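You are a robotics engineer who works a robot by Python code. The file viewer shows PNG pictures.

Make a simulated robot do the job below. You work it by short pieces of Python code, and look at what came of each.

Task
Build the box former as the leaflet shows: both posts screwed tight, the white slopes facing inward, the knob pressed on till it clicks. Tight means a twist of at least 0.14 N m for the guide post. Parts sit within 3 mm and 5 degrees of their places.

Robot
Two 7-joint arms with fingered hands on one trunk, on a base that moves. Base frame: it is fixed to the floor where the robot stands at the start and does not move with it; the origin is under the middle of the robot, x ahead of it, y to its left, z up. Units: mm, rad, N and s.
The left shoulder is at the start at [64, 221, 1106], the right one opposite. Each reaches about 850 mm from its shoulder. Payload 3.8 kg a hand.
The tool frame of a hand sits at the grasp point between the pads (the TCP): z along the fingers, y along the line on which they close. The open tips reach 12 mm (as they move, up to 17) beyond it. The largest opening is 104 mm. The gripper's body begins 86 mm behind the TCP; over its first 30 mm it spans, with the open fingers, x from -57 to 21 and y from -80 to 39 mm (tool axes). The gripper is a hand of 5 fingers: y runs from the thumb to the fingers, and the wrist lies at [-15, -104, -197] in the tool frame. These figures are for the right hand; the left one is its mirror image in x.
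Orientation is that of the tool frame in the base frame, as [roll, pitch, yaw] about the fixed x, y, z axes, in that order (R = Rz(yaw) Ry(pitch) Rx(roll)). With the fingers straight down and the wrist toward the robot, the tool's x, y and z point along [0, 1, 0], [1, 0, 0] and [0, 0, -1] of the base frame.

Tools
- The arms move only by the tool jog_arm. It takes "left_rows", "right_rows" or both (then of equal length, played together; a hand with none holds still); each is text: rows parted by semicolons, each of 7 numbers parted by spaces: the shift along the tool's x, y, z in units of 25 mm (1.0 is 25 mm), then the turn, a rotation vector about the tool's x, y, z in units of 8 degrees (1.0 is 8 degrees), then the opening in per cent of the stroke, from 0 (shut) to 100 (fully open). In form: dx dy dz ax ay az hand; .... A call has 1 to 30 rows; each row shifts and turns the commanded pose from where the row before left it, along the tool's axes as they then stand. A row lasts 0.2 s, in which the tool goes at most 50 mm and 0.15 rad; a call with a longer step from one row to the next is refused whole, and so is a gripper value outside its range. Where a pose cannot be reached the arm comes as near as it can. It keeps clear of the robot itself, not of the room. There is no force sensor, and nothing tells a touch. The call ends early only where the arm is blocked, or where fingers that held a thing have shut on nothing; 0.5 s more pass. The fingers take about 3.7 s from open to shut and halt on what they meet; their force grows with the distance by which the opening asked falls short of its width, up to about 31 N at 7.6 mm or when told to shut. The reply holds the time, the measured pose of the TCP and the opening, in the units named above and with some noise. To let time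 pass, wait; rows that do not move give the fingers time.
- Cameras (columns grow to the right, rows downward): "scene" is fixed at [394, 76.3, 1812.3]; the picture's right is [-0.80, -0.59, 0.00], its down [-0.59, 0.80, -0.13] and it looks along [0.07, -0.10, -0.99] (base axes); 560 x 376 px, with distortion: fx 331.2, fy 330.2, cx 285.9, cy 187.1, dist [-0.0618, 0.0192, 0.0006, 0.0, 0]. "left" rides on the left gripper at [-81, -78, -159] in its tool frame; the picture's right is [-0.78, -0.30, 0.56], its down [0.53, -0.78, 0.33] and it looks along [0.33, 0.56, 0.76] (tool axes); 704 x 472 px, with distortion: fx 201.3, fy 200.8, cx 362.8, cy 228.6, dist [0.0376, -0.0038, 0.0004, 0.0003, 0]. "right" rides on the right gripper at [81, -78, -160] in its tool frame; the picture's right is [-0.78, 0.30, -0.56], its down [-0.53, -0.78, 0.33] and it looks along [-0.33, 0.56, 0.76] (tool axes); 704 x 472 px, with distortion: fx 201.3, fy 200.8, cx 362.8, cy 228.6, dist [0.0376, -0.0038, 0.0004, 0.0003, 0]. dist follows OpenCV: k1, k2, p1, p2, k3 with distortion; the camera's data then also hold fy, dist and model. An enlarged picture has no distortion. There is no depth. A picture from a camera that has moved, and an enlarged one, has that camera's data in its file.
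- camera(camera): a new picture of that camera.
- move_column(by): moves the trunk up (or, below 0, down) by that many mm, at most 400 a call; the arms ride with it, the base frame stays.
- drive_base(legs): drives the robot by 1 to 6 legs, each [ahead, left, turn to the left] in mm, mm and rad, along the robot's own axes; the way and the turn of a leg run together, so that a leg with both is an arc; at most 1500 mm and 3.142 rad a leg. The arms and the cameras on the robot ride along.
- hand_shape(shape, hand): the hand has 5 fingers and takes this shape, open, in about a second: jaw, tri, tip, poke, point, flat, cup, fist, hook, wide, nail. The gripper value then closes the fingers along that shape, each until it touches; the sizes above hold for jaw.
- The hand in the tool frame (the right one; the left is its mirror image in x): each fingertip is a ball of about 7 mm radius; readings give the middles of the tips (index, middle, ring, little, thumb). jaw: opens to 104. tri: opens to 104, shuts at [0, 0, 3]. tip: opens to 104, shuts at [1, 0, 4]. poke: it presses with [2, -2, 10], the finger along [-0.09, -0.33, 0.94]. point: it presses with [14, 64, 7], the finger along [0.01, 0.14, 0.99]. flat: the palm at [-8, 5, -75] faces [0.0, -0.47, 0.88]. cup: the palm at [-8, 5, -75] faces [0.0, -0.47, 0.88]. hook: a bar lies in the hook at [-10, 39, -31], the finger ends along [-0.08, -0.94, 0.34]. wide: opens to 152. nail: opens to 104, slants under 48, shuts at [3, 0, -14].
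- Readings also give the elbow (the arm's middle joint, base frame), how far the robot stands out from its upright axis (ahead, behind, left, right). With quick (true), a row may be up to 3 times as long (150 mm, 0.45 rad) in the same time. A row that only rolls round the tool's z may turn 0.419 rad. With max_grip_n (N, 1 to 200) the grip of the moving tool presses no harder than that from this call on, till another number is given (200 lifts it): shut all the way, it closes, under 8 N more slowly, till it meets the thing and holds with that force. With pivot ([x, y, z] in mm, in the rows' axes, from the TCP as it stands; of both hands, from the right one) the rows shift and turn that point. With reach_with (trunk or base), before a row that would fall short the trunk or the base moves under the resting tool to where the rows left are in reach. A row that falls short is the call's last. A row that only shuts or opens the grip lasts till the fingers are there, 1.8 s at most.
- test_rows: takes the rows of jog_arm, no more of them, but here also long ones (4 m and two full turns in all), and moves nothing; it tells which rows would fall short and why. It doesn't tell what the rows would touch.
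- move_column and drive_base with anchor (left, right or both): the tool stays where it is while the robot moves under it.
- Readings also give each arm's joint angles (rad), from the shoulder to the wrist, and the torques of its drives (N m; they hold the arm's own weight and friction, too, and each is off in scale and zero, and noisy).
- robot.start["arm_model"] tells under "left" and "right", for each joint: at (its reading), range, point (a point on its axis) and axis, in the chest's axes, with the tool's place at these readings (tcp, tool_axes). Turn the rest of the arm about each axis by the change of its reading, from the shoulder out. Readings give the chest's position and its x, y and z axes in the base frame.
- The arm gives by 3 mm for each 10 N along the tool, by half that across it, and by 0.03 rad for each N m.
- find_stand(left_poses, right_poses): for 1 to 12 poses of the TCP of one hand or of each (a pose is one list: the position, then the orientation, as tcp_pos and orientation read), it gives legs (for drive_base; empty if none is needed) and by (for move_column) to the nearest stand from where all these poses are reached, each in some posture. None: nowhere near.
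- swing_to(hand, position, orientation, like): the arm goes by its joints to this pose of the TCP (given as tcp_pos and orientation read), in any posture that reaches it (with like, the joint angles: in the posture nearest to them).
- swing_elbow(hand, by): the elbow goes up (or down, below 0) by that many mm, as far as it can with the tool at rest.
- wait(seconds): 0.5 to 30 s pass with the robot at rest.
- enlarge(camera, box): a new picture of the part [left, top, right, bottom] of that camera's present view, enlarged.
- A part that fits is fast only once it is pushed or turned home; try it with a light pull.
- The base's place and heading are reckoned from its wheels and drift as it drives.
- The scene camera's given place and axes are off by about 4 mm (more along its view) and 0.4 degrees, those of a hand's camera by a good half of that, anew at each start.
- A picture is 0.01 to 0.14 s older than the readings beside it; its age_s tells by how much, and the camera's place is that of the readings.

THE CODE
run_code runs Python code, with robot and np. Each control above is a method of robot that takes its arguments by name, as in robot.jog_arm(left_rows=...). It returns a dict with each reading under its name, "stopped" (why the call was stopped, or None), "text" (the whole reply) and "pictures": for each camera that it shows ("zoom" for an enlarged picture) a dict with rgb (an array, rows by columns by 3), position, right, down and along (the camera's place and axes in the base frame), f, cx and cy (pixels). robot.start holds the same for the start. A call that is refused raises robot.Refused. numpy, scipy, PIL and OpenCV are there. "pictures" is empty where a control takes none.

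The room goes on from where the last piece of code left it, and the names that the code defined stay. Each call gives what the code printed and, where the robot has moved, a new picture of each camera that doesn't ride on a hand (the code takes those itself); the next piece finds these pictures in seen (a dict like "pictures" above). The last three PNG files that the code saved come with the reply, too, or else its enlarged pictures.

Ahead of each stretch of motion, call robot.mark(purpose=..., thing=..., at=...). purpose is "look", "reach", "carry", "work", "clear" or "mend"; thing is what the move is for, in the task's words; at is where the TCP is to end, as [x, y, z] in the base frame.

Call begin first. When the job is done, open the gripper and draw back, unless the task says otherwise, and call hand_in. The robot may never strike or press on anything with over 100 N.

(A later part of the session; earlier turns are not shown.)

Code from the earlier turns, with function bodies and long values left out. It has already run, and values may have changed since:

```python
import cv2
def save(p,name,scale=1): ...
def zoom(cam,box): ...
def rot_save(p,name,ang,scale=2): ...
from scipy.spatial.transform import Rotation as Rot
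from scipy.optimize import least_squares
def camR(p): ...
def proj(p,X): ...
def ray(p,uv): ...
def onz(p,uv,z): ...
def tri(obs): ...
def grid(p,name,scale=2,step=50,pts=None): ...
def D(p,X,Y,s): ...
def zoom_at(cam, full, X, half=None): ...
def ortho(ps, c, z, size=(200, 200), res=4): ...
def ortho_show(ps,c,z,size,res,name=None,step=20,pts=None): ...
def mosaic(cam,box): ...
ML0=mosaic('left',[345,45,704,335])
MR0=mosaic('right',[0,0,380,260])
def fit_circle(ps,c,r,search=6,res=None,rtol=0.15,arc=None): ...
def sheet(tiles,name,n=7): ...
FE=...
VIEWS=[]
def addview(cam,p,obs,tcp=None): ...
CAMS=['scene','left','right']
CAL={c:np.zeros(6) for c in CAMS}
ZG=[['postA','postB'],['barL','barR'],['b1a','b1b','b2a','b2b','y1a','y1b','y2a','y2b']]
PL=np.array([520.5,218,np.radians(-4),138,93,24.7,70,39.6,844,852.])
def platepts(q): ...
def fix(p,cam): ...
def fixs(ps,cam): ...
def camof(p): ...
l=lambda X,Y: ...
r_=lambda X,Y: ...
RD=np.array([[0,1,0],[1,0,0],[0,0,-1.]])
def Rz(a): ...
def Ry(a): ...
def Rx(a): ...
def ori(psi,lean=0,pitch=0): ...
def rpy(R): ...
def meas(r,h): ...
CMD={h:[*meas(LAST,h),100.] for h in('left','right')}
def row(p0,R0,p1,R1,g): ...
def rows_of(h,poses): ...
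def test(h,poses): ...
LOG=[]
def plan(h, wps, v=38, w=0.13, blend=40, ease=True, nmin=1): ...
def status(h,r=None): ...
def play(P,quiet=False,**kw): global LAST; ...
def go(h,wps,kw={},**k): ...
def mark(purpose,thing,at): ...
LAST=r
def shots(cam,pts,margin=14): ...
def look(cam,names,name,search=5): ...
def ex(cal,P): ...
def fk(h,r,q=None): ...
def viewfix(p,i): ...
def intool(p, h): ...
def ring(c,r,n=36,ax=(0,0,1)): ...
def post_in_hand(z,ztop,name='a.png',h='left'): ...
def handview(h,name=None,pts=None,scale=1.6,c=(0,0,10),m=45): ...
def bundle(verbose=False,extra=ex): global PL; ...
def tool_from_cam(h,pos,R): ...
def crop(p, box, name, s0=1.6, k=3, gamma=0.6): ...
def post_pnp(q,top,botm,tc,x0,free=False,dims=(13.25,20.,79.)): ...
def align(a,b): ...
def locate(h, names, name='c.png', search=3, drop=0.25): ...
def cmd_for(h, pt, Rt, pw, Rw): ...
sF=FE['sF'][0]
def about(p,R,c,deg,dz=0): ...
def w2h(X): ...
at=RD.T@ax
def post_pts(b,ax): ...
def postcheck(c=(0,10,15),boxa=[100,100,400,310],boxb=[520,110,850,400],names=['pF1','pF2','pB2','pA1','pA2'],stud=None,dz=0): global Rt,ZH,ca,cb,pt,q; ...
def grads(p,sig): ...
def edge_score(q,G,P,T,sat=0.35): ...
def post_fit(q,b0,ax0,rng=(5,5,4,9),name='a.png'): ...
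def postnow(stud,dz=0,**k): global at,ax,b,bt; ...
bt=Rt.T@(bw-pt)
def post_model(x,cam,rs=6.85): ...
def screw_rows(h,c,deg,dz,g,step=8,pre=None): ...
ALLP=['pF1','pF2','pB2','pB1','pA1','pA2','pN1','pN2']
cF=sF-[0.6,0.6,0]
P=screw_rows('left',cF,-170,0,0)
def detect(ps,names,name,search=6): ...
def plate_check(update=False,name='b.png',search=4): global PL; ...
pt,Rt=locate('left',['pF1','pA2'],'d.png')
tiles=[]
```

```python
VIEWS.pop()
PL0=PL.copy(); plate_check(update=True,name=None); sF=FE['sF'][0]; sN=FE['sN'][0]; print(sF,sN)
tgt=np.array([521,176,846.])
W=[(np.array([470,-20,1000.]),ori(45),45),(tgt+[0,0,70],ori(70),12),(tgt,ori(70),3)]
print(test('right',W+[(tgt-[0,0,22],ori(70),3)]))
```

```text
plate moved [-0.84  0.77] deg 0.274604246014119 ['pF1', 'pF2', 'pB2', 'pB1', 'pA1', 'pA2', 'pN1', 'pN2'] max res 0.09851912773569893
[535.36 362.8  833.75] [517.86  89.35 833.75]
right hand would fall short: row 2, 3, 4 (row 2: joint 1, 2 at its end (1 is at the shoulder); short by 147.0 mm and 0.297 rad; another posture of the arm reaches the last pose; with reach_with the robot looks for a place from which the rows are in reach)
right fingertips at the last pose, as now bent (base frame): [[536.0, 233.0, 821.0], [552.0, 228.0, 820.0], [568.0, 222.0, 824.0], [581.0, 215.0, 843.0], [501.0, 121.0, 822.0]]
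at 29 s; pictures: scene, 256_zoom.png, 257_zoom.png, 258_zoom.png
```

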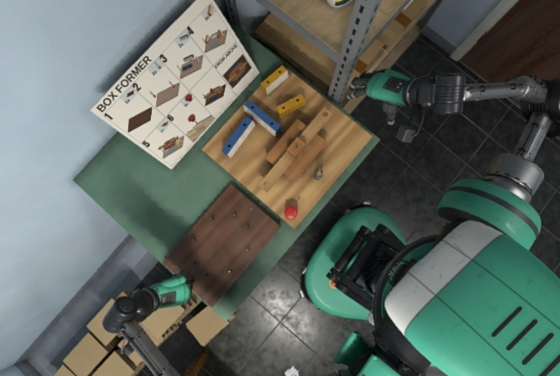

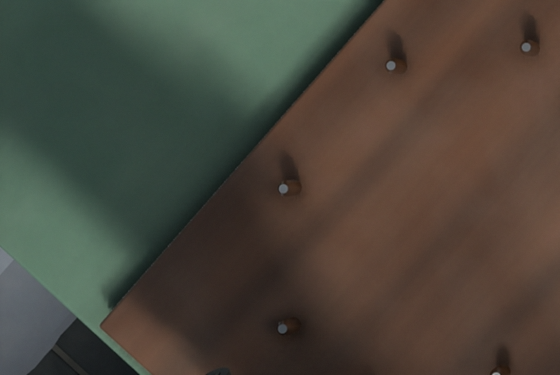

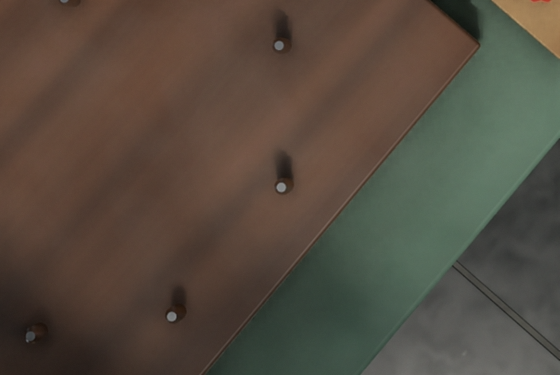

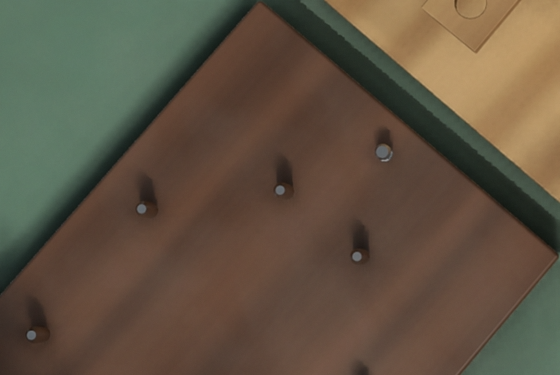

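```python
def ik(h,p,R,q0,r=None,wq=0.5):
    r=r or LAST; rg=np.array(robot.start['arm_model'][h]['range'])
    def f(q):
        pp,RR,_=fk(h,r,q); return np.r_[pp-p,300*Rot.from_matrix(RR@R.T).as_rotvec(),wq*(q-q0)]
    s=least_squares(f,np.clip(q0,rg[:,0]+.03,rg[:,1]-.03),bounds=(rg[:,0]+.02,rg[:,1]-.02)); return s.x,np.linalg.norm(s.fun[:6])
qr=np.array(LAST['right_joint angles']); print(qr)
rng=np.random.default_rng(0)
for P_,psi in((tgt+[0,0,70],70),(np.array([470,-20,1000.]),45)):
    for q0 in([1.6,0.3,1.3,1.5,-1.2,2.0,-1.2],[1.6,0.3,1.3,1.5,1.3,-1.6,0],[1.6,0.3,-1.3,1.5,1.3,-1.6,0],qr):
        qq,e=ik('right',P_,ori(psi),np.array(q0)); print(qq,round(e,2),fk('right',LAST,qq)[2][3])
```

```text
[ 0.34  1.58  0.39  2.37  1.49 -1.49  0.81]
[ 1.87  0.13 -1.69  1.43 -1.57  0.83 -2.98] 22.22 [ 355.02 -231.76 1134.32]
[ 1.07 -0.29 -0.59  1.32  0.6  -1.57 -0.35] 0.0 [ 291.69 -123.67  949.68]
[ 1.5   0.05 -1.21  1.32  1.26 -1.18 -0.05] 0.0 [ 349.07 -210.95 1039.83]
[ 1.26 -0.08 -0.89  1.32  0.94 -1.4  -0.17] 0.0 [ 326.39 -175.89  983.92]
[ 1.18  0.41 -0.65  2.04 -2.15  1.75 -2.81] 0.0 [ 305.21 -323.81  973.46]
[ 1.01  0.16 -0.45  2.04  0.75 -1.96  0.15] 0.0 [ 294.38 -256.21  927.39]
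[ 1.5   0.67 -1.02  2.04  1.25 -1.44  0.48] 0.0 [ 303.45 -384.36 1057.79]
[-0.56  2.49  0.98  2.05  1.82 -0.69  0.51] 0.0 [ 244.25 -380.53 1273.51]
at 29 s; pictures: none, as the robot has not moved
```

```python
qq,e=ik('right',tgt+[0,0,70],ori(70),np.array([1.5,0.05,-1.21,1.32,1.26,-1.18,-0.05]))
for t in np.linspace(0,1,9):
    p,R,J=fk('right',LAST,qr+(qq-qr)*t); print(p,R[:,2],'elbow',J[3],'wrist',J[5])
for mid in([480,-150,980],[520,-200,990],[450,-100,990],[560,-150,1000]):
    print(mid,test('right',[(mid,ori(20)),(tgt+[0,-60,110],ori(60)),(tgt,ori(70)),(tgt-[0,0,22],ori(70),3)]).split('\n')[0])
```

```text
[ 407.83 -284.25 1049.47] [-0.  0. -1.] elbow [  88.33 -514.6  1121.18] wrist [ 303.59 -299.27 1246.74]
[ 441.86 -289.07 1032.74] [-0.01  0.18 -0.98] elbow [ 104.77 -510.64 1066.77] wrist [ 340.26 -342.93 1224.53]
[ 477.93 -270.29 1007.93] [-0.04  0.33 -0.94] elbow [ 135.29 -494.13 1019.99] wrist [ 383.72 -360.18 1189.73]
[ 512.8  -224.35  982.41] [-0.09  0.42 -0.9 ] elbow [ 176.2  -465.78  985.69] wrist [ 432.27 -344.06 1153.26]
[ 540.35 -153.84  961.94] [-0.15  0.45 -0.88] elbow [ 222.34 -426.99  967.05] wrist [ 479.06 -294.17 1124.92]
[554.45 -67.03 948.09] [-0.2   0.41 -0.89] elbow [ 267.89 -379.69  965.19] wrist [ 514.69 -216.38 1109.72]
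[552.6   24.31 938.22] [-0.21  0.31 -0.93] elbow [ 307.13 -326.21  979.  ] wrist [ 531.08 -121.22 1106.65]
[538.41 108.24 928.12] [-0.15  0.17 -0.97] elbow [ 335.29 -269.13 1005.45] wrist [ 524.98  -21.05 1110.1 ]
[521. 176. 916.] [-0.  0. -1.] elbow [ 349.12 -211.03 1040.06] wrist [ 499.37   72.79 1113.21]
[480, -150, 980] right hand would fall short: row 2, 3, 4 (row 2: joint 1, 2 at its end (1 is at the shoulder); short by 85.0 mm and 0.227 rad; another posture of the arm reaches the last pose; with reach_with the robot looks for a place from which the rows are in reach)
[520, -200, 990] right hand would fall short: row 2, 3, 4 (row 2: joint 1, 2 at its end (1 is at the shoulder); short by 89.0 mm and 0.209 rad; another posture of the arm reaches the last pose; with reach_with the robot looks for a place from which the rows are in reach)
[450, -100, 990] right hand would fall short: row 2, 3, 4 (row 2: joint 1, 2 at its end (1 is at the shoulder); short by 84.0 mm and 0.262 rad; another posture of the arm reaches the last pose; with reach_with the robot looks for a place from which the rows are in reach)
[560, -150, 1000] right hand would fall short: row 2, 3, 4 (row 2: joint 1, 2 at its end (1 is at the shoulder); short by 99.0 mm and 0.244 rad; another posture of the arm reaches the last pose; with reach_with the robot looks for a place from which the rows are in reach)
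at 29 s; pictures: scene
```

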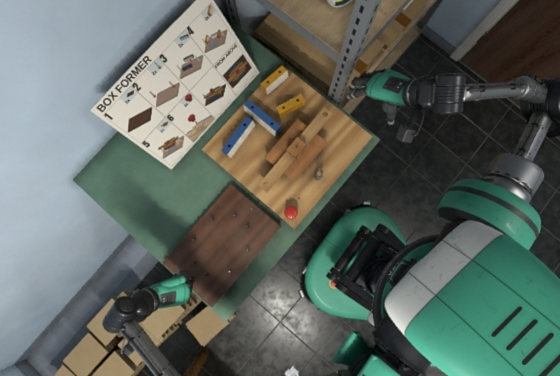

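```python
for mid,psi in(([440,-30,1010],30),([420,-60,1020],25)):
    qq,e=ik('right',np.array(mid,float),ori(psi),np.array([1.4,0.67,-0.9,2.04,1.25,-1.44,0.48])); print(qq,e)
    for t in np.linspace(0,1,7):
        p,R,J=fk('right',LAST,qr+(qq-qr)*t); print(p,'corner',p+R@[-58,41,-50],p+R@[-20,74,-20],'elbow',J[3],'wrist',J[5])
```

```text
[ 1.47  0.65 -0.95  2.2   1.12 -1.65  0.82] 0.0006938651060425624
[ 407.83 -284.25 1049.47] corner [ 448.88 -342.26 1099.42] [ 481.85 -304.25 1069.4 ] elbow [  88.33 -514.6  1121.18] wrist [ 303.59 -299.27 1246.74]
[ 420.28 -277.8  1033.16] corner [ 461.26 -341.23 1076.09] [ 494.29 -300.49 1049.97] elbow [ 103.31 -512.1  1077.83] wrist [ 317.95 -313.11 1228.83]
[ 434.53 -249.66 1019.03] corner [ 478.91 -314.43 1056.18] [ 509.71 -270.25 1033.11] elbow [ 133.11 -500.74 1042.55] wrist [ 336.75 -305.31 1212.29]
[ 446.93 -203.7  1010.9 ] corner [ 497.25 -265.62 1045.24] [ 523.77 -217.96 1023.83] elbow [ 173.8  -480.91 1020.25] wrist [ 356.07 -275.59 1202.17]
[ 453.06 -146.41 1009.01] corner [ 510.17 -201.34 1044.59] [ 530.92 -151.05 1022.85] elbow [ 219.97 -453.42 1014.01] wrist [ 369.54 -226.7  1200.29]
[ 450.34  -85.78 1010.24] corner [ 512.92 -129.84 1051.32] [ 527.5   -78.7  1026.73] elbow [ 265.52 -419.43 1024.71] wrist [ 370.95 -164.1  1204.07]
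[ 440.  -30. 1010.] corner [ 504.51  -59.73 1060.  ] [ 514.08  -10.32 1030.  ] elbow [ 304.66 -380.36 1050.97] wrist [ 357.05  -95.17 1207.18]
[ 1.47  0.74 -0.9   2.3   1.16 -1.71  0.91] 0.000840288010786461
[ 407.83 -284.25 1049.47] corner [ 448.88 -342.26 1099.42] [ 481.85 -304.25 1069.4 ] elbow [  88.33 -514.6  1121.18] wrist [ 303.59 -299.27 1246.74]
[ 414.99 -276.47 1034.87] corner [ 455.82 -339.44 1078.61] [ 488.95 -299.21 1051.85] elbow [ 101.77 -512.68 1082.14] wrist [ 312.94 -308.6  1231.24]
[ 423.87 -250.1  1023.15] corner [ 467.48 -314.51 1061.8 ] [ 498.81 -271.33 1037.58] elbow [ 128.74 -503.42 1050.23] wrist [ 325.83 -299.67 1217.92]
[ 431.42 -209.17 1017.07] corner [ 480.07 -271.4  1053.21] [ 507.86 -225.15 1030.38] elbow [ 165.93 -487.06 1029.8 ] wrist [ 338.89 -272.76 1210.46]
[ 434.13 -159.43 1016.49] corner [ 488.66 -215.91 1053.67] [ 511.7  -167.26 1030.53] elbow [ 208.7  -464.18 1023.73] wrist [ 347.06 -230.34 1209.87]
[ 430.03 -107.51 1018.72] corner [ 489.51 -154.88 1060.71] [ 507.48 -105.29 1035.2 ] elbow [ 251.8  -435.63 1033.06] wrist [ 345.51 -176.74 1213.83]
[ 420.  -60. 1020.] corner [ 481.67  -95.24 1070.  ] [ 495.52  -46.85 1040.  ] elbow [ 290.06 -402.45 1056.98] wrist [ 331.68 -117.7  1217.17]
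at 29 s; pictures: none, as the robot has not moved
```

```python
mark('reach','base plate',[521,176,830])
r=robot.hand_shape(shape='tri',hand='right'); LAST=r
mid=np.array([440,-30,1010.])
r=robot.swing_to(hand='right',position=list(mid),orientation=rpy(ori(30)),like=[1.47,0.65,-0.95,2.2,1.12,-1.65,0.82]); LAST=r
CMD['right']=[mid,ori(30),100.]; status('right'); status('left')
print(test('right',[(tgt+[0,0,70],ori(70)),(tgt,ori(70)),(tgt-[0,0,22],ori(70),3)]))
R1,oR1=look('right',['postB','barL','kpin','b1a','b1b','b2a','b2b','y2a','y1a','sN']+ALLP,'a.png')
grid(fix(R1,'right'),'b.png',1.6)
```

```text
right t 31.9 stop None pos [ 439.6  -30.2 1010.4] err [-0.4 -0.2  0.4] rot err mrad [-0.3   0.51 -2.4 ] w 102.1
   q [1.452, 0.644, -0.93, 2.203, 1.108, -1.662, 0.812] tau [11.95, 0.91, 7.45, 0.72, -0.49, 0.59, 0.05] elbow [303.5, -378.3, 1050.6] chest [24.1, -1.3, 1112.5]
   tips [[8.2, 58.3, 2.9], [-8.6, 58.9, 4.2], [-24.6, -7.2, -54.3], [-37.1, -9.0, -61.1], [-0.8, -60.3, 2.3]]
left t 31.9 stop None pos [555.8 367.6 882.8] err [ 1.28 -2.05  3.99] rot err mrad [-3.35 -0.34  6.5 ] w 0.0
   q [1.974, 0.984, -1.944, 1.162, 2.196, -1.588, -2.588] tau [13.27, -0.16, 4.49, -4.02, -1.53, -0.76, 0.0] elbow [246.7, 448.4, 1129.5] chest [24.1, -1.3, 1112.5]
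   tips [[-9.1, 0.6, 4.5], [10.2, 6.4, 5.2], [24.9, -5.9, -62.1], [36.1, -7.3, -67.0], [1.9, -4.6, 0.1]]
every row is in reach
right fingertips at the last pose, as now bent (base frame): [[533.0, 233.0, 821.0], [550.0, 228.0, 820.0], [542.0, 161.0, 879.0], [553.0, 155.0, 885.0], [500.0, 120.0, 822.0]]
at 32 s; pictures: scene, a.png, b.png
```

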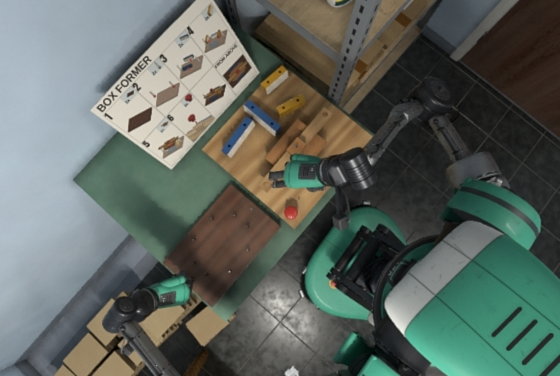

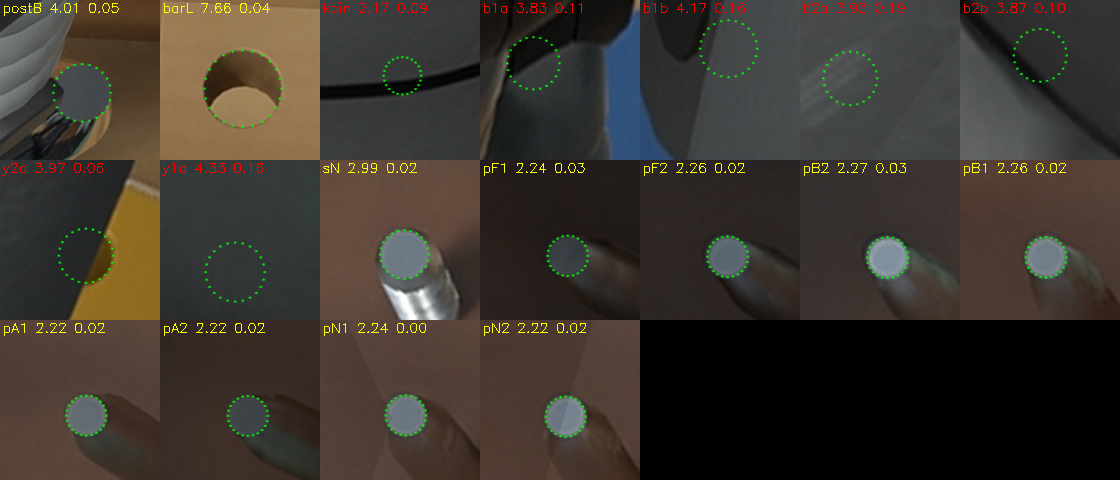

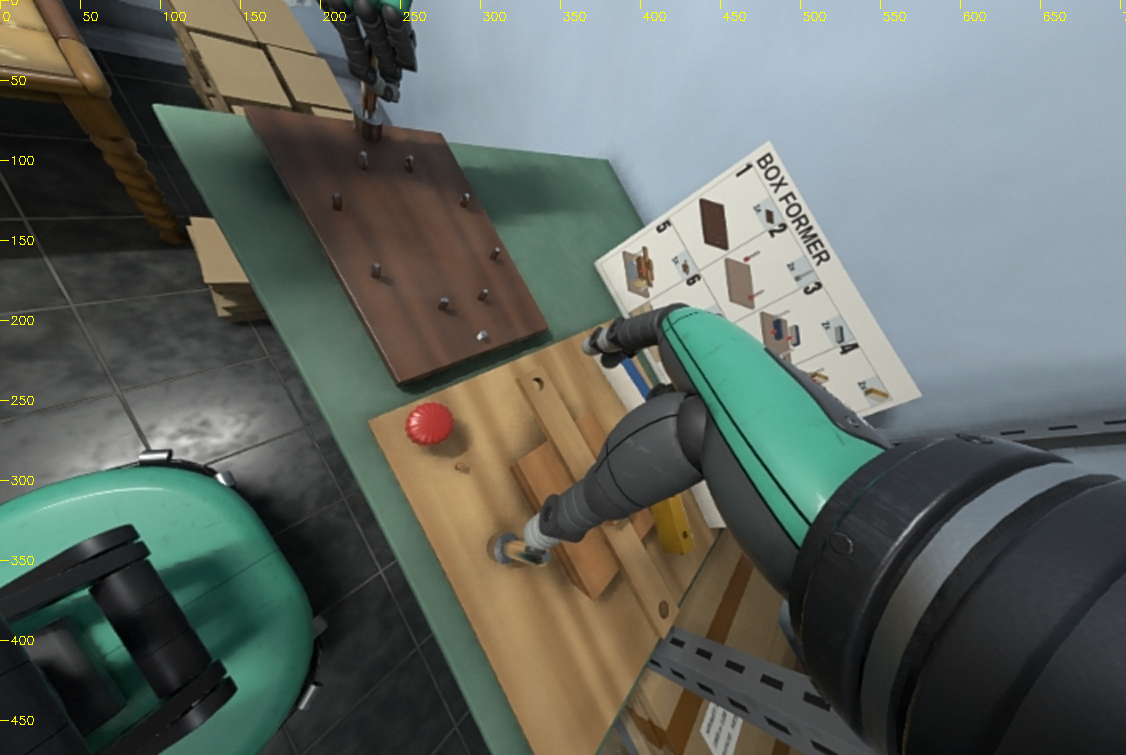

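```python
PLD=PL[:3]-PL0[:3]; PL=PL0.copy()
def addview(cam,p,obs,tcp=None): VIEWS.append(dict(cam=cam,pos=np.array(p['position'],float),R=camR(p),obs=obs,tcp=None if tcp is None else np.array(tcp,float),dpl=PLD.copy()))
def setplate():
    global sF,sN
    for k,v in platepts(np.r_[PL[:3]+PLD,PL[3:]]).items(): FE[k]=(v,FE[k][1])
    sF=FE['sF'][0]; sN=FE['sN'][0]
FE0={k:np.array(v[0]) for k,v in FE.items()}; MOVED=set()
def bundle(verbose=False,extra=ex):
    global PL
    pk=list(platepts(PL)); names=sorted({k for v in VIEWS for k in v['obs']}-set(pk))
    hv=[i for i,v in enumerate(VIEWS) if v['cam']!='scene']
    x0=np.r_[np.concatenate([CAL[c] for c in CAMS]),PL,np.concatenate([FE0[k] for k in names]),np.zeros(6*len(hv))]
    def unpack(x):
        cal={c:x[6*i:6*i+6] for i,c in enumerate(CAMS)}; P=platepts(x[18:28])
        for i,k in enumerate(names): P[k]=x[28+3*i:31+3*i]
        return cal,P,x[28+3*len(names):].reshape(-1,6)
    def f(x,rep=False):
        cal,P,nz=unpack(x); r=[]
        for i,v in enumerate(VIEWS):
            c=cal[v['cam']]; pos=v['pos']+v['R']@c[:3]; R=v['R']@Rot.from_rotvec(c[3:]*1e-3).as_matrix()
            if i in hv:
                n=nz[hv.index(i)]; Q=Rot.from_rotvec(n[3:]*1e-3).as_matrix(); pos=v['tcp']+Q@(pos-v['tcp'])+n[:3]; R=Q@R
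            v['fit']=(pos,R); Pv=P
            if 'dpl' in v: Pv={**P,**platepts(np.r_[x[18:21]+v['dpl'],x[21:28]])}
            ks=list(v['obs']); d=(np.array([Pv[k] for k in ks])-pos)@R; e=np.cross(d,np.array([v['obs'][k] for k in ks]))
            if rep: 
                en=np.linalg.norm(e,axis=1); print(i,v['cam'],len(ks),'rms %.2f'%np.sqrt((en**2).mean()),'worst',ks[en.argmax()],'%.2f'%en.max(), nz[hv.index(i)] if i in hv else '')
            r.append(e.ravel()/0.07)
        r.append(cal['scene']/[3,3,6,5,5,5])
        for c in('left','right'): r.append(cal[c]/[2,2,2.5,3.5,3.5,3.5])
        r.append((nz/[.6,.6,.6,1.2,1.2,1.2]).ravel())
        for g in ZG:
            g=[k for k in g if k in P]; z=np.array([P[k][2] for k in g]); r.append((z-z.mean())/0.05)
        if extra: r.append(extra(cal,P))
        return np.concatenate(r)
    s=least_squares(f,x0,x_scale='jac'); cal,P,nz=unpack(s.x); f(s.x,True)
    sd=np.sqrt(np.diag(np.linalg.pinv(s.jac.T@s.jac)))
    CAL.update(cal); PL=s.x[18:28].copy()
    for k in names:
        FE0[k]=P[k].copy()
        if k not in MOVED: FE[k]=(P[k].copy(),FE[k][1])
    setplate()
    for i,c in enumerate(CAMS): print(c,cal[c],'+-',sd[6*i:6*i+6])
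    print('plate',PL,np.degrees(PL[2]),'+-',sd[18:21],sd[26])
    if verbose:
        for i,k in enumerate(names): print(k,P[k],sd[28+3*i:31+3*i])
def plate_check(update=True,name='e.png',search=4,names=None):
    global PLD
    f,o=look('scene',names or ALLP,name,search); ks=list(o); X=np.array([detect.X[k] for k in ks])
    if len(ks)<2: print('plate not seen',ks); return
    x0=PL[:3]+PLD
    s=least_squares(lambda x:(np.array([platepts(np.r_[x,PL[3:]])[k] for k in ks])-X)[:,:2].ravel(),x0,loss='cauchy',f_scale=0.15,x_scale=[1,1,.01])
    print('plate moved',(s.x-x0)[:2],'deg %.2f'%np.degrees(s.x[2]-x0[2]),ks,'max res %.2f'%abs(s.fun).max())
    if update and abs(s.fun).max()<0.4: PLD=s.x-PL[:3]; setplate()
addview('right',R1,oR1,LAST['right_tcp_pos'])
tgt=np.array([521,176,850.])
r=go('right',[(tgt+[0,-10,80],ori(68),25),(tgt,ori(70),0)],v=22,blend=50)
R2,oR2=look('right',['sN']+ALLP,'a.png'); addview('right',R2,oR2,LAST['right_tcp_pos']); bundle(True)
grid(fix(R2,'right'),'b.png',1.6)
f,zs=shots('right',[sF+[0,0,40]],margin=45); grid(zs[0],'c.png',1.6)
```

```text
right t 35.6 stop None pos [519.4 176.5 849.9] err [-1.6  0.5 -0.1] rot err mrad [ 1.24  1.68 -0.53] w 0.0
   q [1.344, 0.052, -1.201, 1.311, 1.133, -1.126, -0.101] tau [15.9, -2.24, 7.3, 4.2, 0.06, 0.7, 0.06] elbow [336.9, -207.8, 999.1] chest [24.2, -1.4, 1112.7]
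   tips [[8.8, 6.1, 3.9], [-9.6, 3.4, 3.7], [-24.6, -7.2, -54.3], [-37.1, -7.9, -62.3], [0.3, -7.1, 2.9]]
0 scene 23 rms 0.08 worst barL 0.20 
1 left 17 rms 0.04 worst y2a 0.08 [ 0.6   0.07  0.23 -0.54  0.22 -0.2 ]
2 right 17 rms 0.04 worst y2b 0.09 [-0.97  0.32 -0.01 -0.37 -0.27 -0.04]
3 left 13 rms 0.04 worst barL 0.11 [ 0.45 -0.45  0.63  0.92  0.29  0.16]
4 left 11 rms 0.03 worst barL 0.07 [ 0.03 -0.   -0.57 -0.13 -0.31 -0.08]
5 left 5 rms 0.03 worst pB2 0.05 [-0.47 -0.67 -0.08 -0.77  0.26  0.23]
6 right 11 rms 0.04 worst barL 0.09 [ 0.19 -0.46  0.48  0.    0.2  -0.01]
7 right 7 rms 0.02 worst pN2 0.03 [ 0.13  1.11 -0.69  0.27  0.21  0.2 ]
scene [-2.15  1.06  0.36  6.55 -3.44 -5.04] +- [0.88 0.9  1.61 0.84 0.85 1.43]
left [-3.45 -1.74  0.1  -1.77 -5.47  2.77] +- [0.95 0.73 1.24 1.04 0.84 1.26]
right [-1.92 -0.15  2.71  2.87 -0.3   0.17] +- [0.96 0.72 1.25 1.1  0.95 1.28]
plate [527.72 225.06  -0.07 137.01  90.66  25.    70.64  40.01 833.64 840.6 ] -3.8332885710787212 +- [0.42 0.5  0.  ] 1.570987445811632
b1a [687.28 -22.7  844.12] [0.52 0.68 1.58]
b1b [ 689.74 -102.63  844.07] [0.59 0.69 1.58]
b2a [ 625.68 -154.91  844.07] [0.62 0.63 1.58]
b2b [ 705.44 -161.08  844.06] [0.64 0.72 1.58]
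barL [524.3    5.96 864.14] [0.45 0.5  1.57]
barR [ 510.71 -267.77  864.12] [0.72 0.57 1.57]
kpin [ 517.67 -130.99  900.33] [0.57 0.52 1.57]
postA [425.93 -23.56 908.43] [0.46 0.43 1.57]
postB [ 419.91 -113.43  908.42] [0.53 0.45 1.57]
y1a [ 716.77 -255.    844.11] [0.75 0.76 1.58]
y1b [ 707.67 -304.17  844.1 ] [0.81 0.76 1.58]
y2a [ 628.   -216.42  844.07] [0.68 0.65 1.58]
y2b [ 607.69 -262.22  844.11] [0.73 0.65 1.58]
at 36 s; pictures: scene, a.png, b.png, c.png
```

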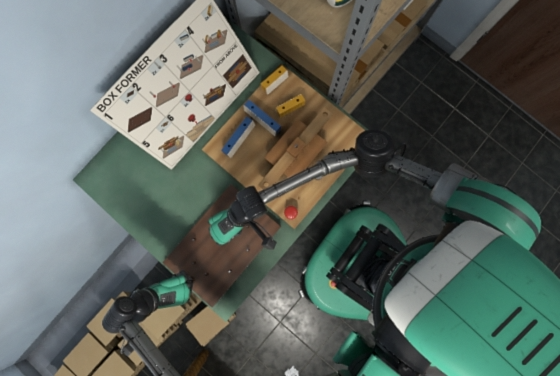

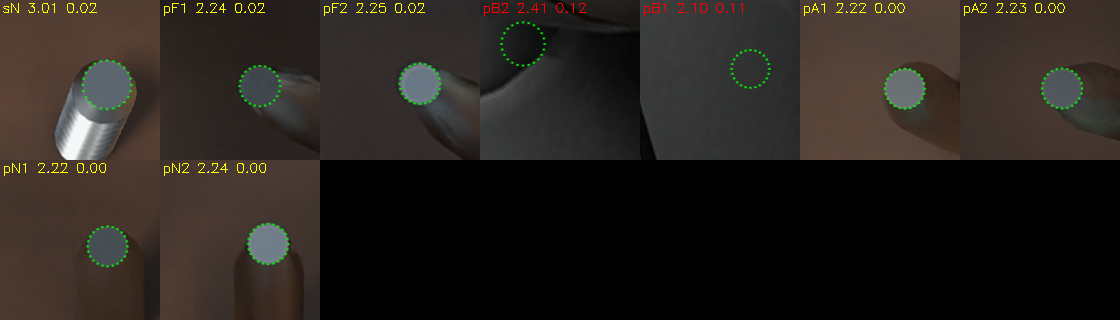

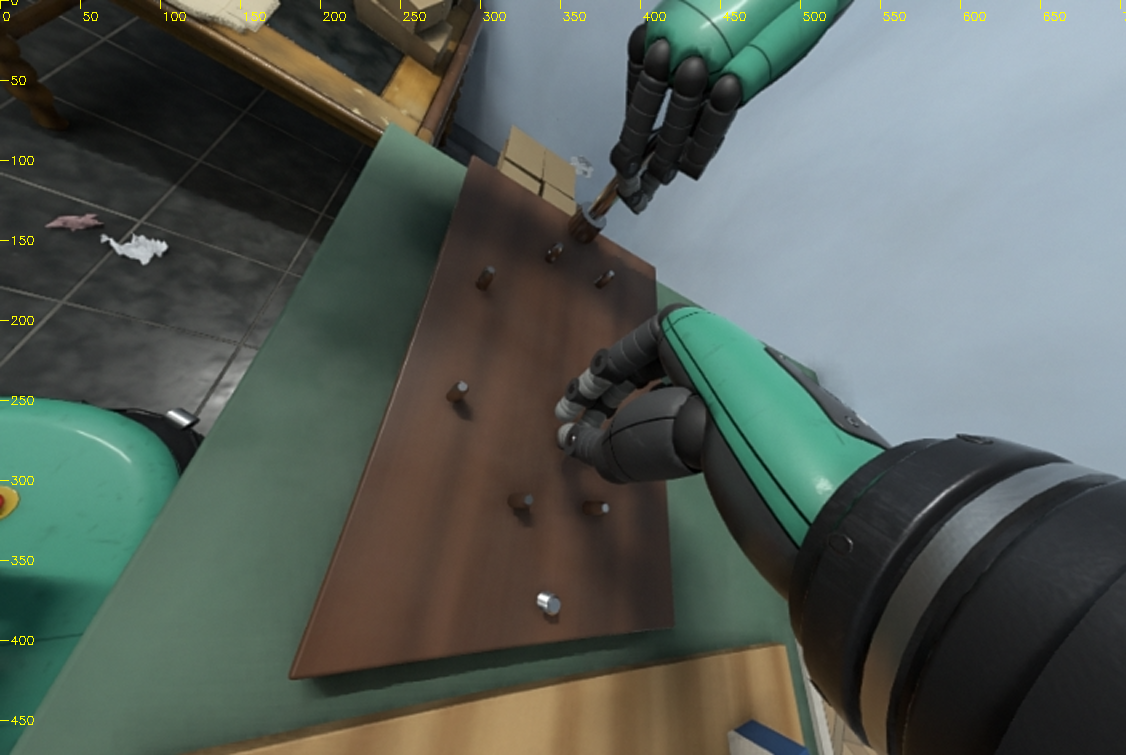

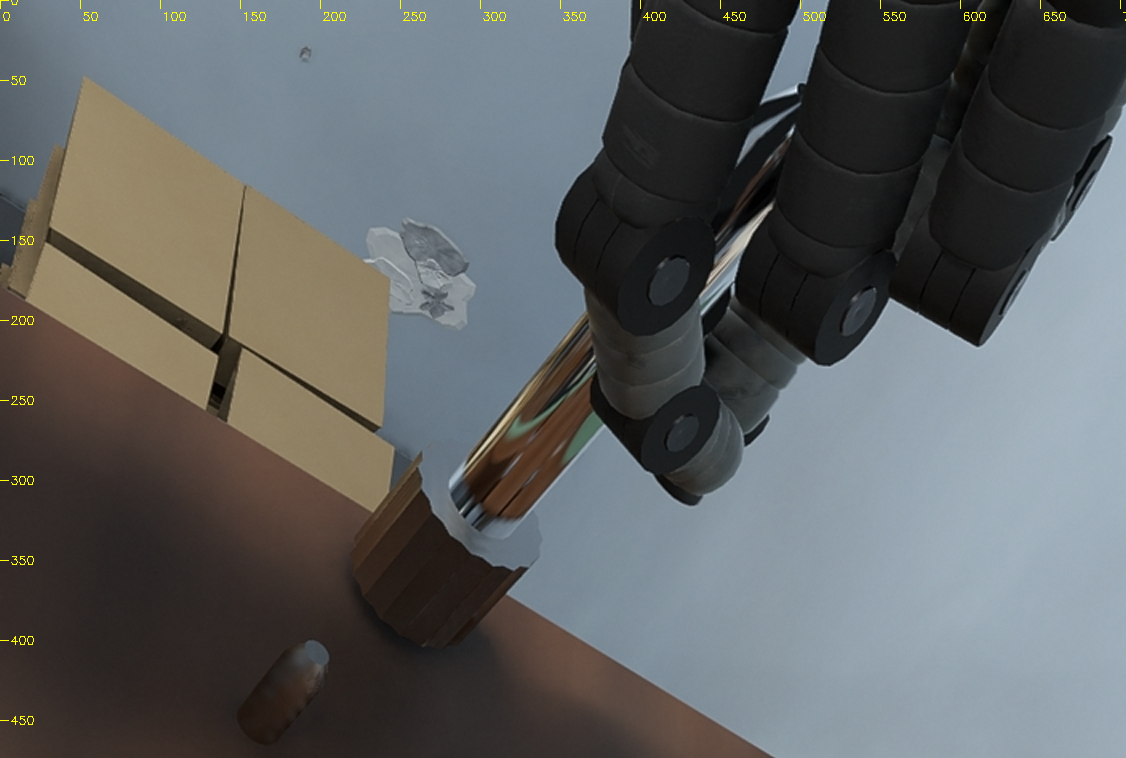

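```python
mark('work','base plate',[521,176,825])
r=play({'right':[(np.array([521,176,z_]),ori(70),0) for z_ in(843,836,831,827.5,825)]})
def post_z(h,stud,names=ALLP,name='a.png',z0=-10):
    # post height and tooth phase with its axis taken on the stud
    global pt,Rt
    pt,Rt=locate(h,names,None)
    f,zs=shots(h,[stud+[0,0,25]],margin=30); qq=intool(zs[0],h); qw=dict(qq); M=Rt@RD.T
    qw['position']=pt+M@qq['position']
    for k in('right','down','along'): qw[k]=M@qq[k]
    b_,a_=post_fit(qw,stud+[0,0,z0],np.array([0,0,1.]),rng=(.15,.15,4,2),name=name)
    u=qw['position']-stud; print('depth',b_-stud,'tilt',np.degrees(a_[:2]),'view az',np.degrees(np.arctan2(u[1],u[0])))
post_z('right',sF)
```

```text
right t 37.1 stop None pos [519.1 176.4 832.3] err [-1.9  0.4  7.3] rot err mrad [12.52 -2.42  1.46] w 0.0
   q [1.312, 0.049, -1.211, 1.293, 1.121, -1.089, -0.119] tau [10.35, 1.85, 2.39, -0.05, -1.28, -0.61, -0.31] elbow [334.3, -210.5, 987.8] chest [23.3, -2.0, 1112.1]
   tips [[6.0, 3.5, 3.1], [-9.4, 1.9, 3.0], [-24.9, -5.7, -61.5], [-36.9, -6.7, -66.4], [-0.6, -2.7, 0.8]]
used ['pF1', 'pF2', 'pA1', 'pA2', 'pN1', 'pN2'] res [0.01 0.   0.02 0.03 0.   0.01] shift vs reading [ 0.05 -0.6   0.45  0.48  0.37 -0.54]
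visual tcp [519.59 178.18 833.22] vs cmd [-1.41  2.18  8.22] [11.3   0.65  0.9 ]
score 0.9068690536917322 phase 17.300370532357068
depth [  1.15   2.22 -10.85] tilt [-0.38 -0.33] view az -117.17667296552253
at 37 s; pictures: scene, a.png
```

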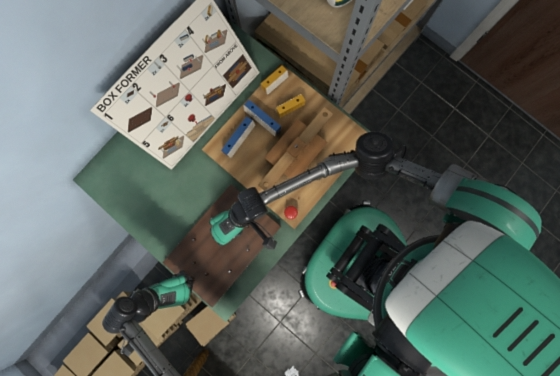

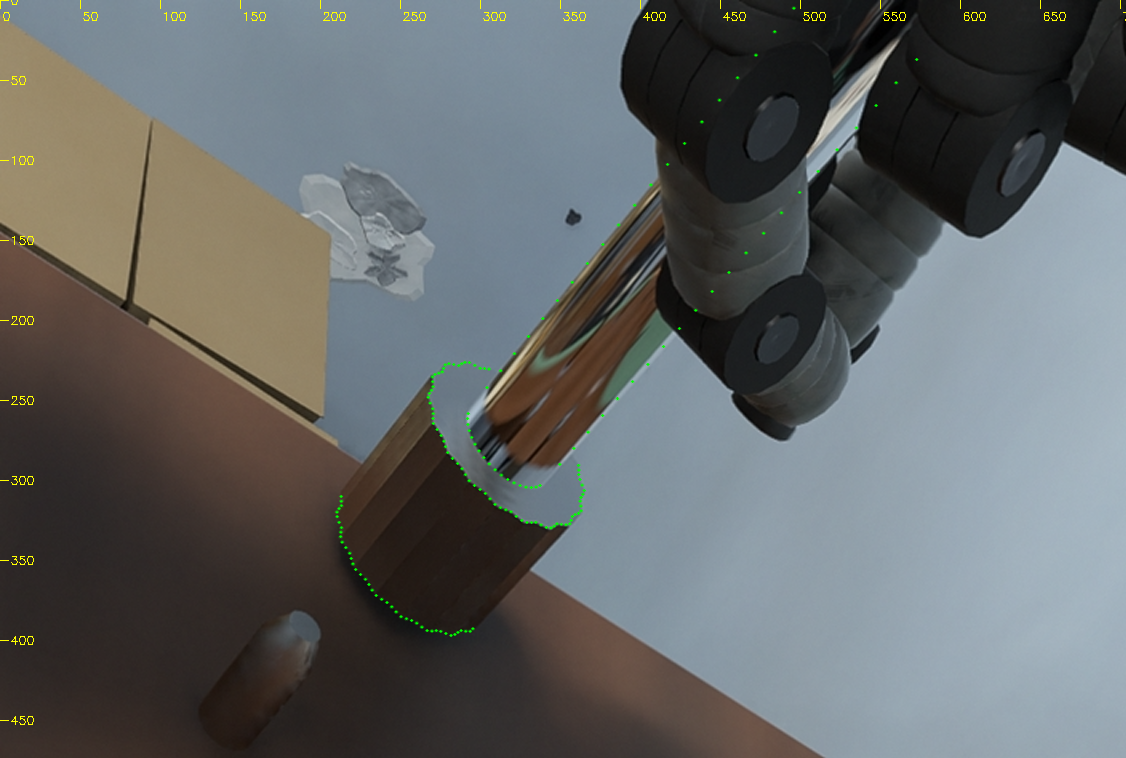

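```python
def post_z(h,stud,names=ALLP,name='a.png',z0=-10):
    pt,Rt=locate(h,names,None)
    f,zs=shots(h,[stud+[0,0,25]],margin=30); qq=intool(zs[0],h); qw=dict(qq); M=Rt@RD.T
    qw['position']=pt+M@qq['position']
    for k in('right','down','along'): qw[k]=M@qq[k]
    b_,a_=post_fit(qw,stud+[0,0,z0],np.array([0,0,1.]),rng=(.5,.5,4,2),name=name)
    c=b_+a_*15; u=qw['position']-c; s=-((c-stud)[:2]@u[:2])/(u[:2]@u[:2])
    print('DEPTH on axis',c+s*u-[0,0,15]-stud,'tilt',np.degrees(a_[:2]),'view az',np.degrees(np.arctan2(u[1],u[0])))
post_z('right',sF)
p0,R0c=CMD['left'][:2]; cF=sF-[0.9,1.0,0]
e=np.array([cF[0],cF[1],p0[2]-8])+R0c@[3,0,0]*[1,1,0]; print(p0,e,R0c.T@(e-p0))
mark('mend','guide post',e)
n=8; r=play({'left':[(p0+(e-p0)*(i+1)/n,R0c,min(36,7+5*i)) for i in range(n)]})
status('right'); post_z('right',sF); handview('left','b.png'); plate_check()
```

```text
used ['pF1', 'pF2', 'pA1', 'pA2', 'pN1', 'pN2'] res [0.01 0.01 0.02 0.03 0.   0.01] shift vs reading [ 0.05 -0.6   0.45  0.48  0.35 -0.53]
visual tcp [519.58 178.18 833.22] vs cmd [-1.42  2.18  8.22] [11.29  0.64  0.91]
score 0.8900206649903615 phase 16.56840527145176
DEPTH on axis [-0.01  0.01 -9.47] tilt [-0.44 -0.38] view az -117.17346259245413
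[554.52 369.65 878.81] [535.82 359.01 870.81] [-1.47 22.85  1.61]
left t 39.2 stop None pos [537.  366.6 883.9] err [ 1.18  7.59 13.09] rot err mrad [-4.24  7.88 -4.72] w 40.7
   q [1.983, 1.038, -1.936, 1.25, 2.175, -1.588, -2.562] tau [1.08, -7.19, 0.91, 10.68, 4.44, -1.92, 0.09] elbow [231.2, 457.9, 1133.5] chest [23.1, 1.3, 1112.5]
   tips [[-8.7, 24.4, 3.2], [10.0, 30.9, 4.2], [25.8, -7.3, -56.0], [37.1, -7.8, -61.9], [0.4, -26.3, 2.5]]
right t 39.2 stop None pos [518.4 176.7 831.9] err [-2.6  0.7  6.9] rot err mrad [4.06 0.65 0.47] w 0.8
   q [1.312, 0.054, -1.211, 1.297, 1.121, -1.094, -0.119] tau [10.12, -0.73, 2.37, 0.81, -0.81, 0.32, -0.16] elbow [333.5, -210.1, 987.7] chest [23.1, 1.3, 1112.5]
   tips [[9.2, -2.1, 2.8], [-11.3, 0.8, 3.5], [-24.9, -5.7, -61.5], [-36.9, -6.7, -66.4], [-1.5, -5.5, -1.1]]
Traceback (most recent call last):
  File "code52", line 15, in <module>
    status('right'); post_z('right',sF); handview('left','b.png'); plate_check()
                     ~~~~~~^^^^^^^^^^^^
  File "code52", line 3, in post_z
    pt,Rt=locate(h,names,None)
          ~~~~~~^^^^^^^^^^^^^^
  File "code24", line 16, in locate
    s=least_squares(f,np.zeros(6),loss='soft_l1'); e=np.linalg.norm(s.fun[:-6].reshape(-1,3),axis=1)*0.07
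  File "code24", line 13, in f
    pos,R=pose(n); d=(np.array([FE[k][0] for k in ks])-pos)@R
                      ~~~~~~~~~~~~~~~~~~~~~~~~~~~~~~~~^~~~
ValueError: operands could not be broadcast together with shapes (0,) (3,)
at 39 s; pictures: scene, a.png
```

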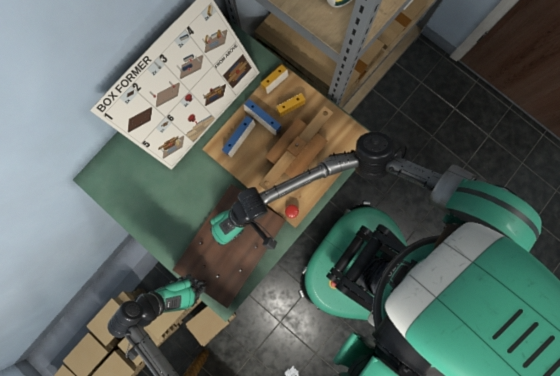

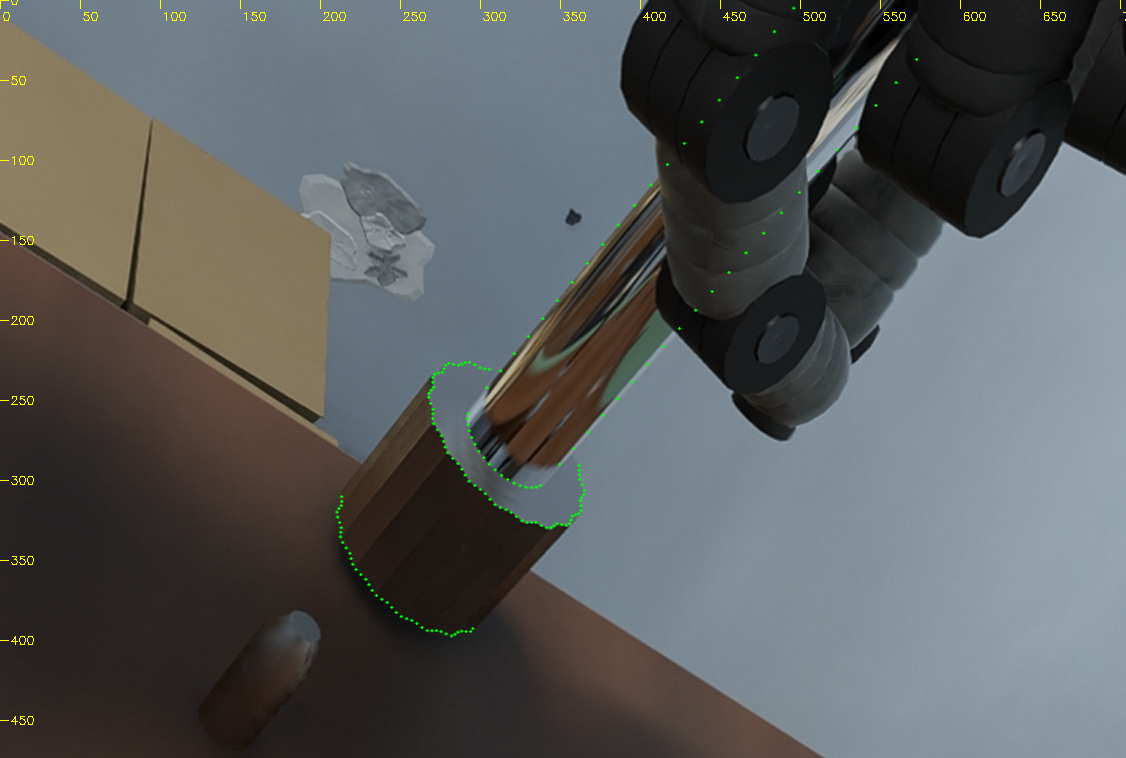

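```python
ZH=handview('left','b.png',c=(0,20,5),m=60)
f,zs=shots('right',[np.array([500,355,870])],margin=60); grid(zs[0],'a.png',1.6)
MS1=mosaic('scene',[120,150,330,340]); ortho_show(MS1,(520,200),840.6,(480,320),2.4,'c.png',pts=[v[0] for k,v in FE.items() if k in ALLP])
```

```text
at 39 s; pictures: b.png, a.png, c.png
```

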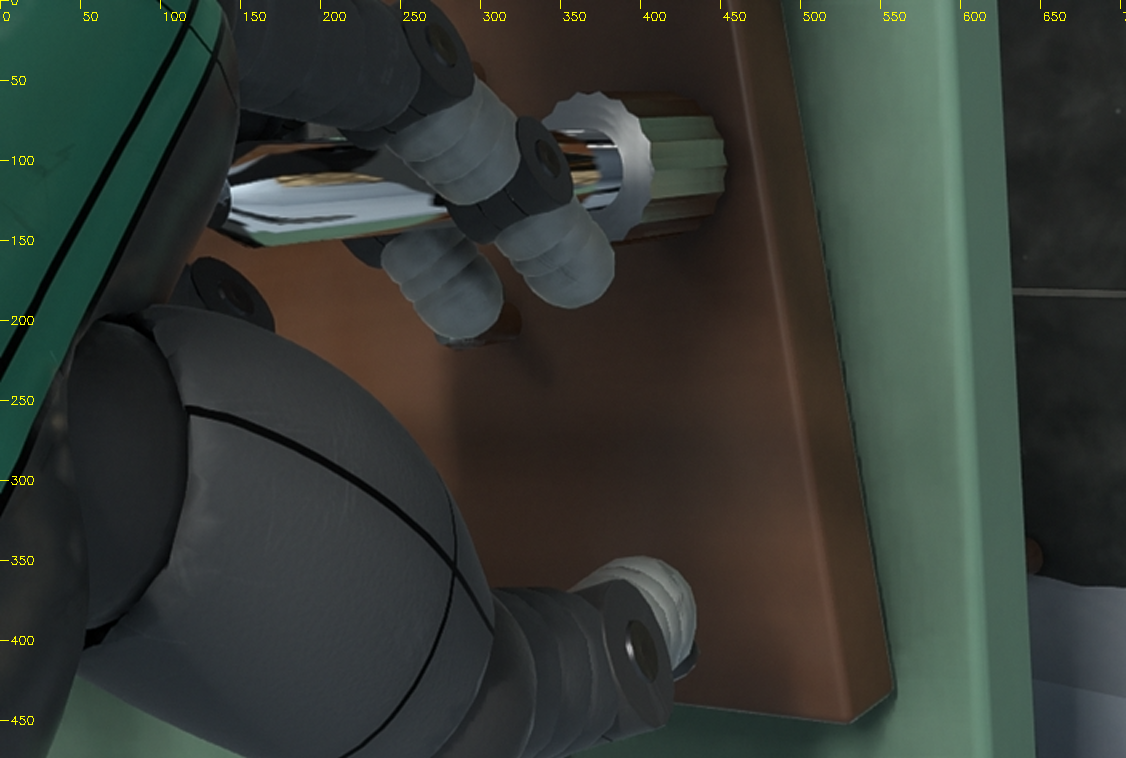

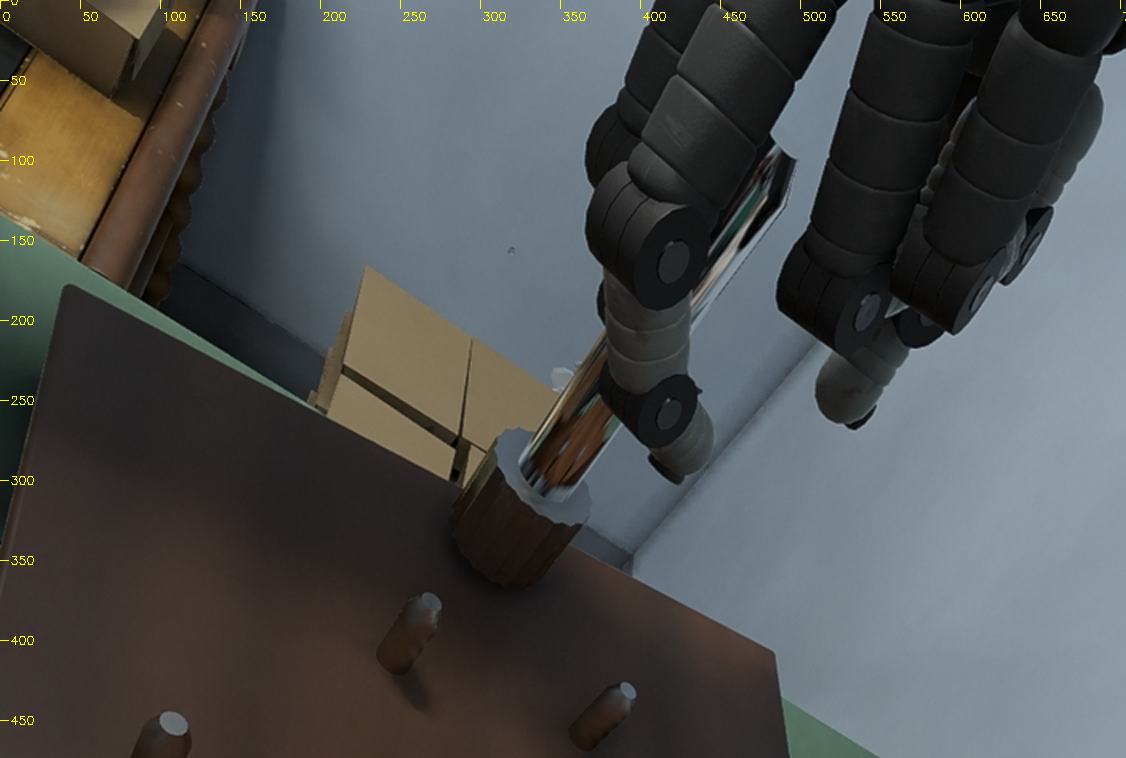

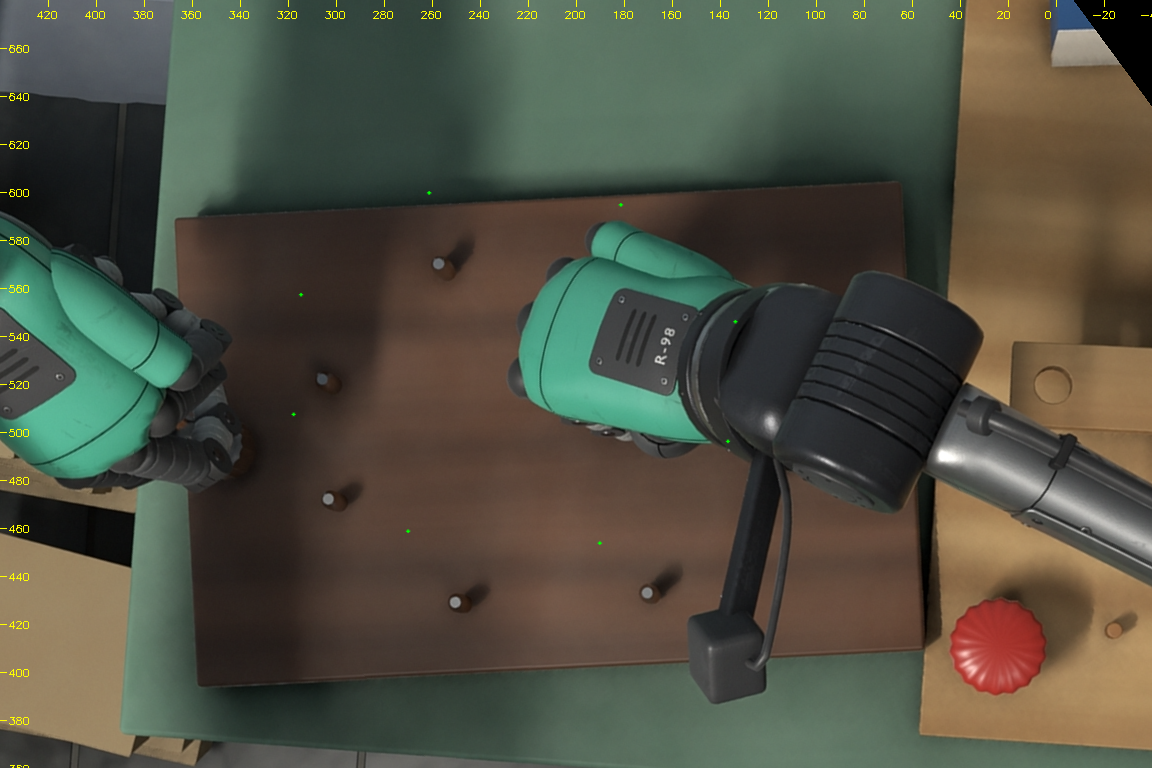

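```python
def jac(h,r,at_=None):
    q0=np.array(r[h+'_joint angles']); p,R,_=fk(h,r,q0); J=[]; o=np.zeros(3) if at_ is None else np.array(at_)
    for i in range(7):
        d=np.zeros(7);d[i]=1e-5; p2,R2,_=fk(h,r,q0+d); J.append(np.r_[(p2+R2@o-p-R@o)/1e-5/1000,Rot.from_matrix(R2@R.T).as_rotvec()/1e-5])
    return np.array(J).T
t0=np.mean([l[1]['left_joint torques'] for l in LOG[-4:-1]],0); dt=np.array(LAST['left_joint torques'])-t0
J=jac('left',LAST,[0,40,-12]); w=np.linalg.lstsq(J.T,-dt,rcond=None)[0]; print('wrench on hand (change)',w,'in tool',CMD['left'][1].T@w[:3],'res',J.T@w+dt)
# plate refit
def o2w(c,size,res,X,Y): return np.array([c[0]-(Y-size[1]*res/2)/res,c[1]-(X-size[0]*res/2)/res])
ob={k:o2w((520,200),(480,320),2.4,*v) for k,v in {'pB2':(438,264),'pF2':(322,379),'pF1':(328,499),'pA2':(455,602),'pA1':(647,592)}.items()}
s=least_squares(lambda x:np.concatenate([platepts(np.r_[x,PL[3:]])[k][:2]-v for k,v in ob.items()]),PL[:3]); PLD=s.x-PL[:3]; setplate(); plate_check(names=list(ob)); print(PLD,np.degrees(PL[2]+PLD[2]),sF,sN)
post_z('right',sF)
pt,Rt=meas(LAST,'left'); q=intool(ZH,'left'); postnow(sF,-10,rng=(5,5,5,8),name='b.png'); print('top',bt+101.35*at)
```

```text
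wrench on hand (change) [41.29 36.69 18.47 -0.52  5.64 -1.72] in tool [ -7.78 -57.44  -5.71] res [-0.12  0.02  0.18  0.   -0.09 -0.05  0.03]
plate not seen []
[-26.01 -11.05   0.12] 2.9314960906457506 [494.7  350.84 833.64] [508.71  77.18 833.64]
Traceback (most recent call last):
  File "code54", line 13, in <module>
    post_z('right',sF)
    ~~~~~~^^^^^^^^^^^^
  File "code52", line 3, in post_z
    pt,Rt=locate(h,names,None)
          ~~~~~~^^^^^^^^^^^^^^
  File "code24", line 16, in locate
    s=least_squares(f,np.zeros(6),loss='soft_l1'); e=np.linalg.norm(s.fun[:-6].reshape(-1,3),axis=1)*0.07
  File "code24", line 13, in f
    pos,R=pose(n); d=(np.array([FE[k][0] for k in ks])-pos)@R
                      ~~~~~~~~~~~~~~~~~~~~~~~~~~~~~~~~^~~~
ValueError: operands could not be broadcast together with shapes (0,) (3,)
at 39 s; pictures: e.png
```

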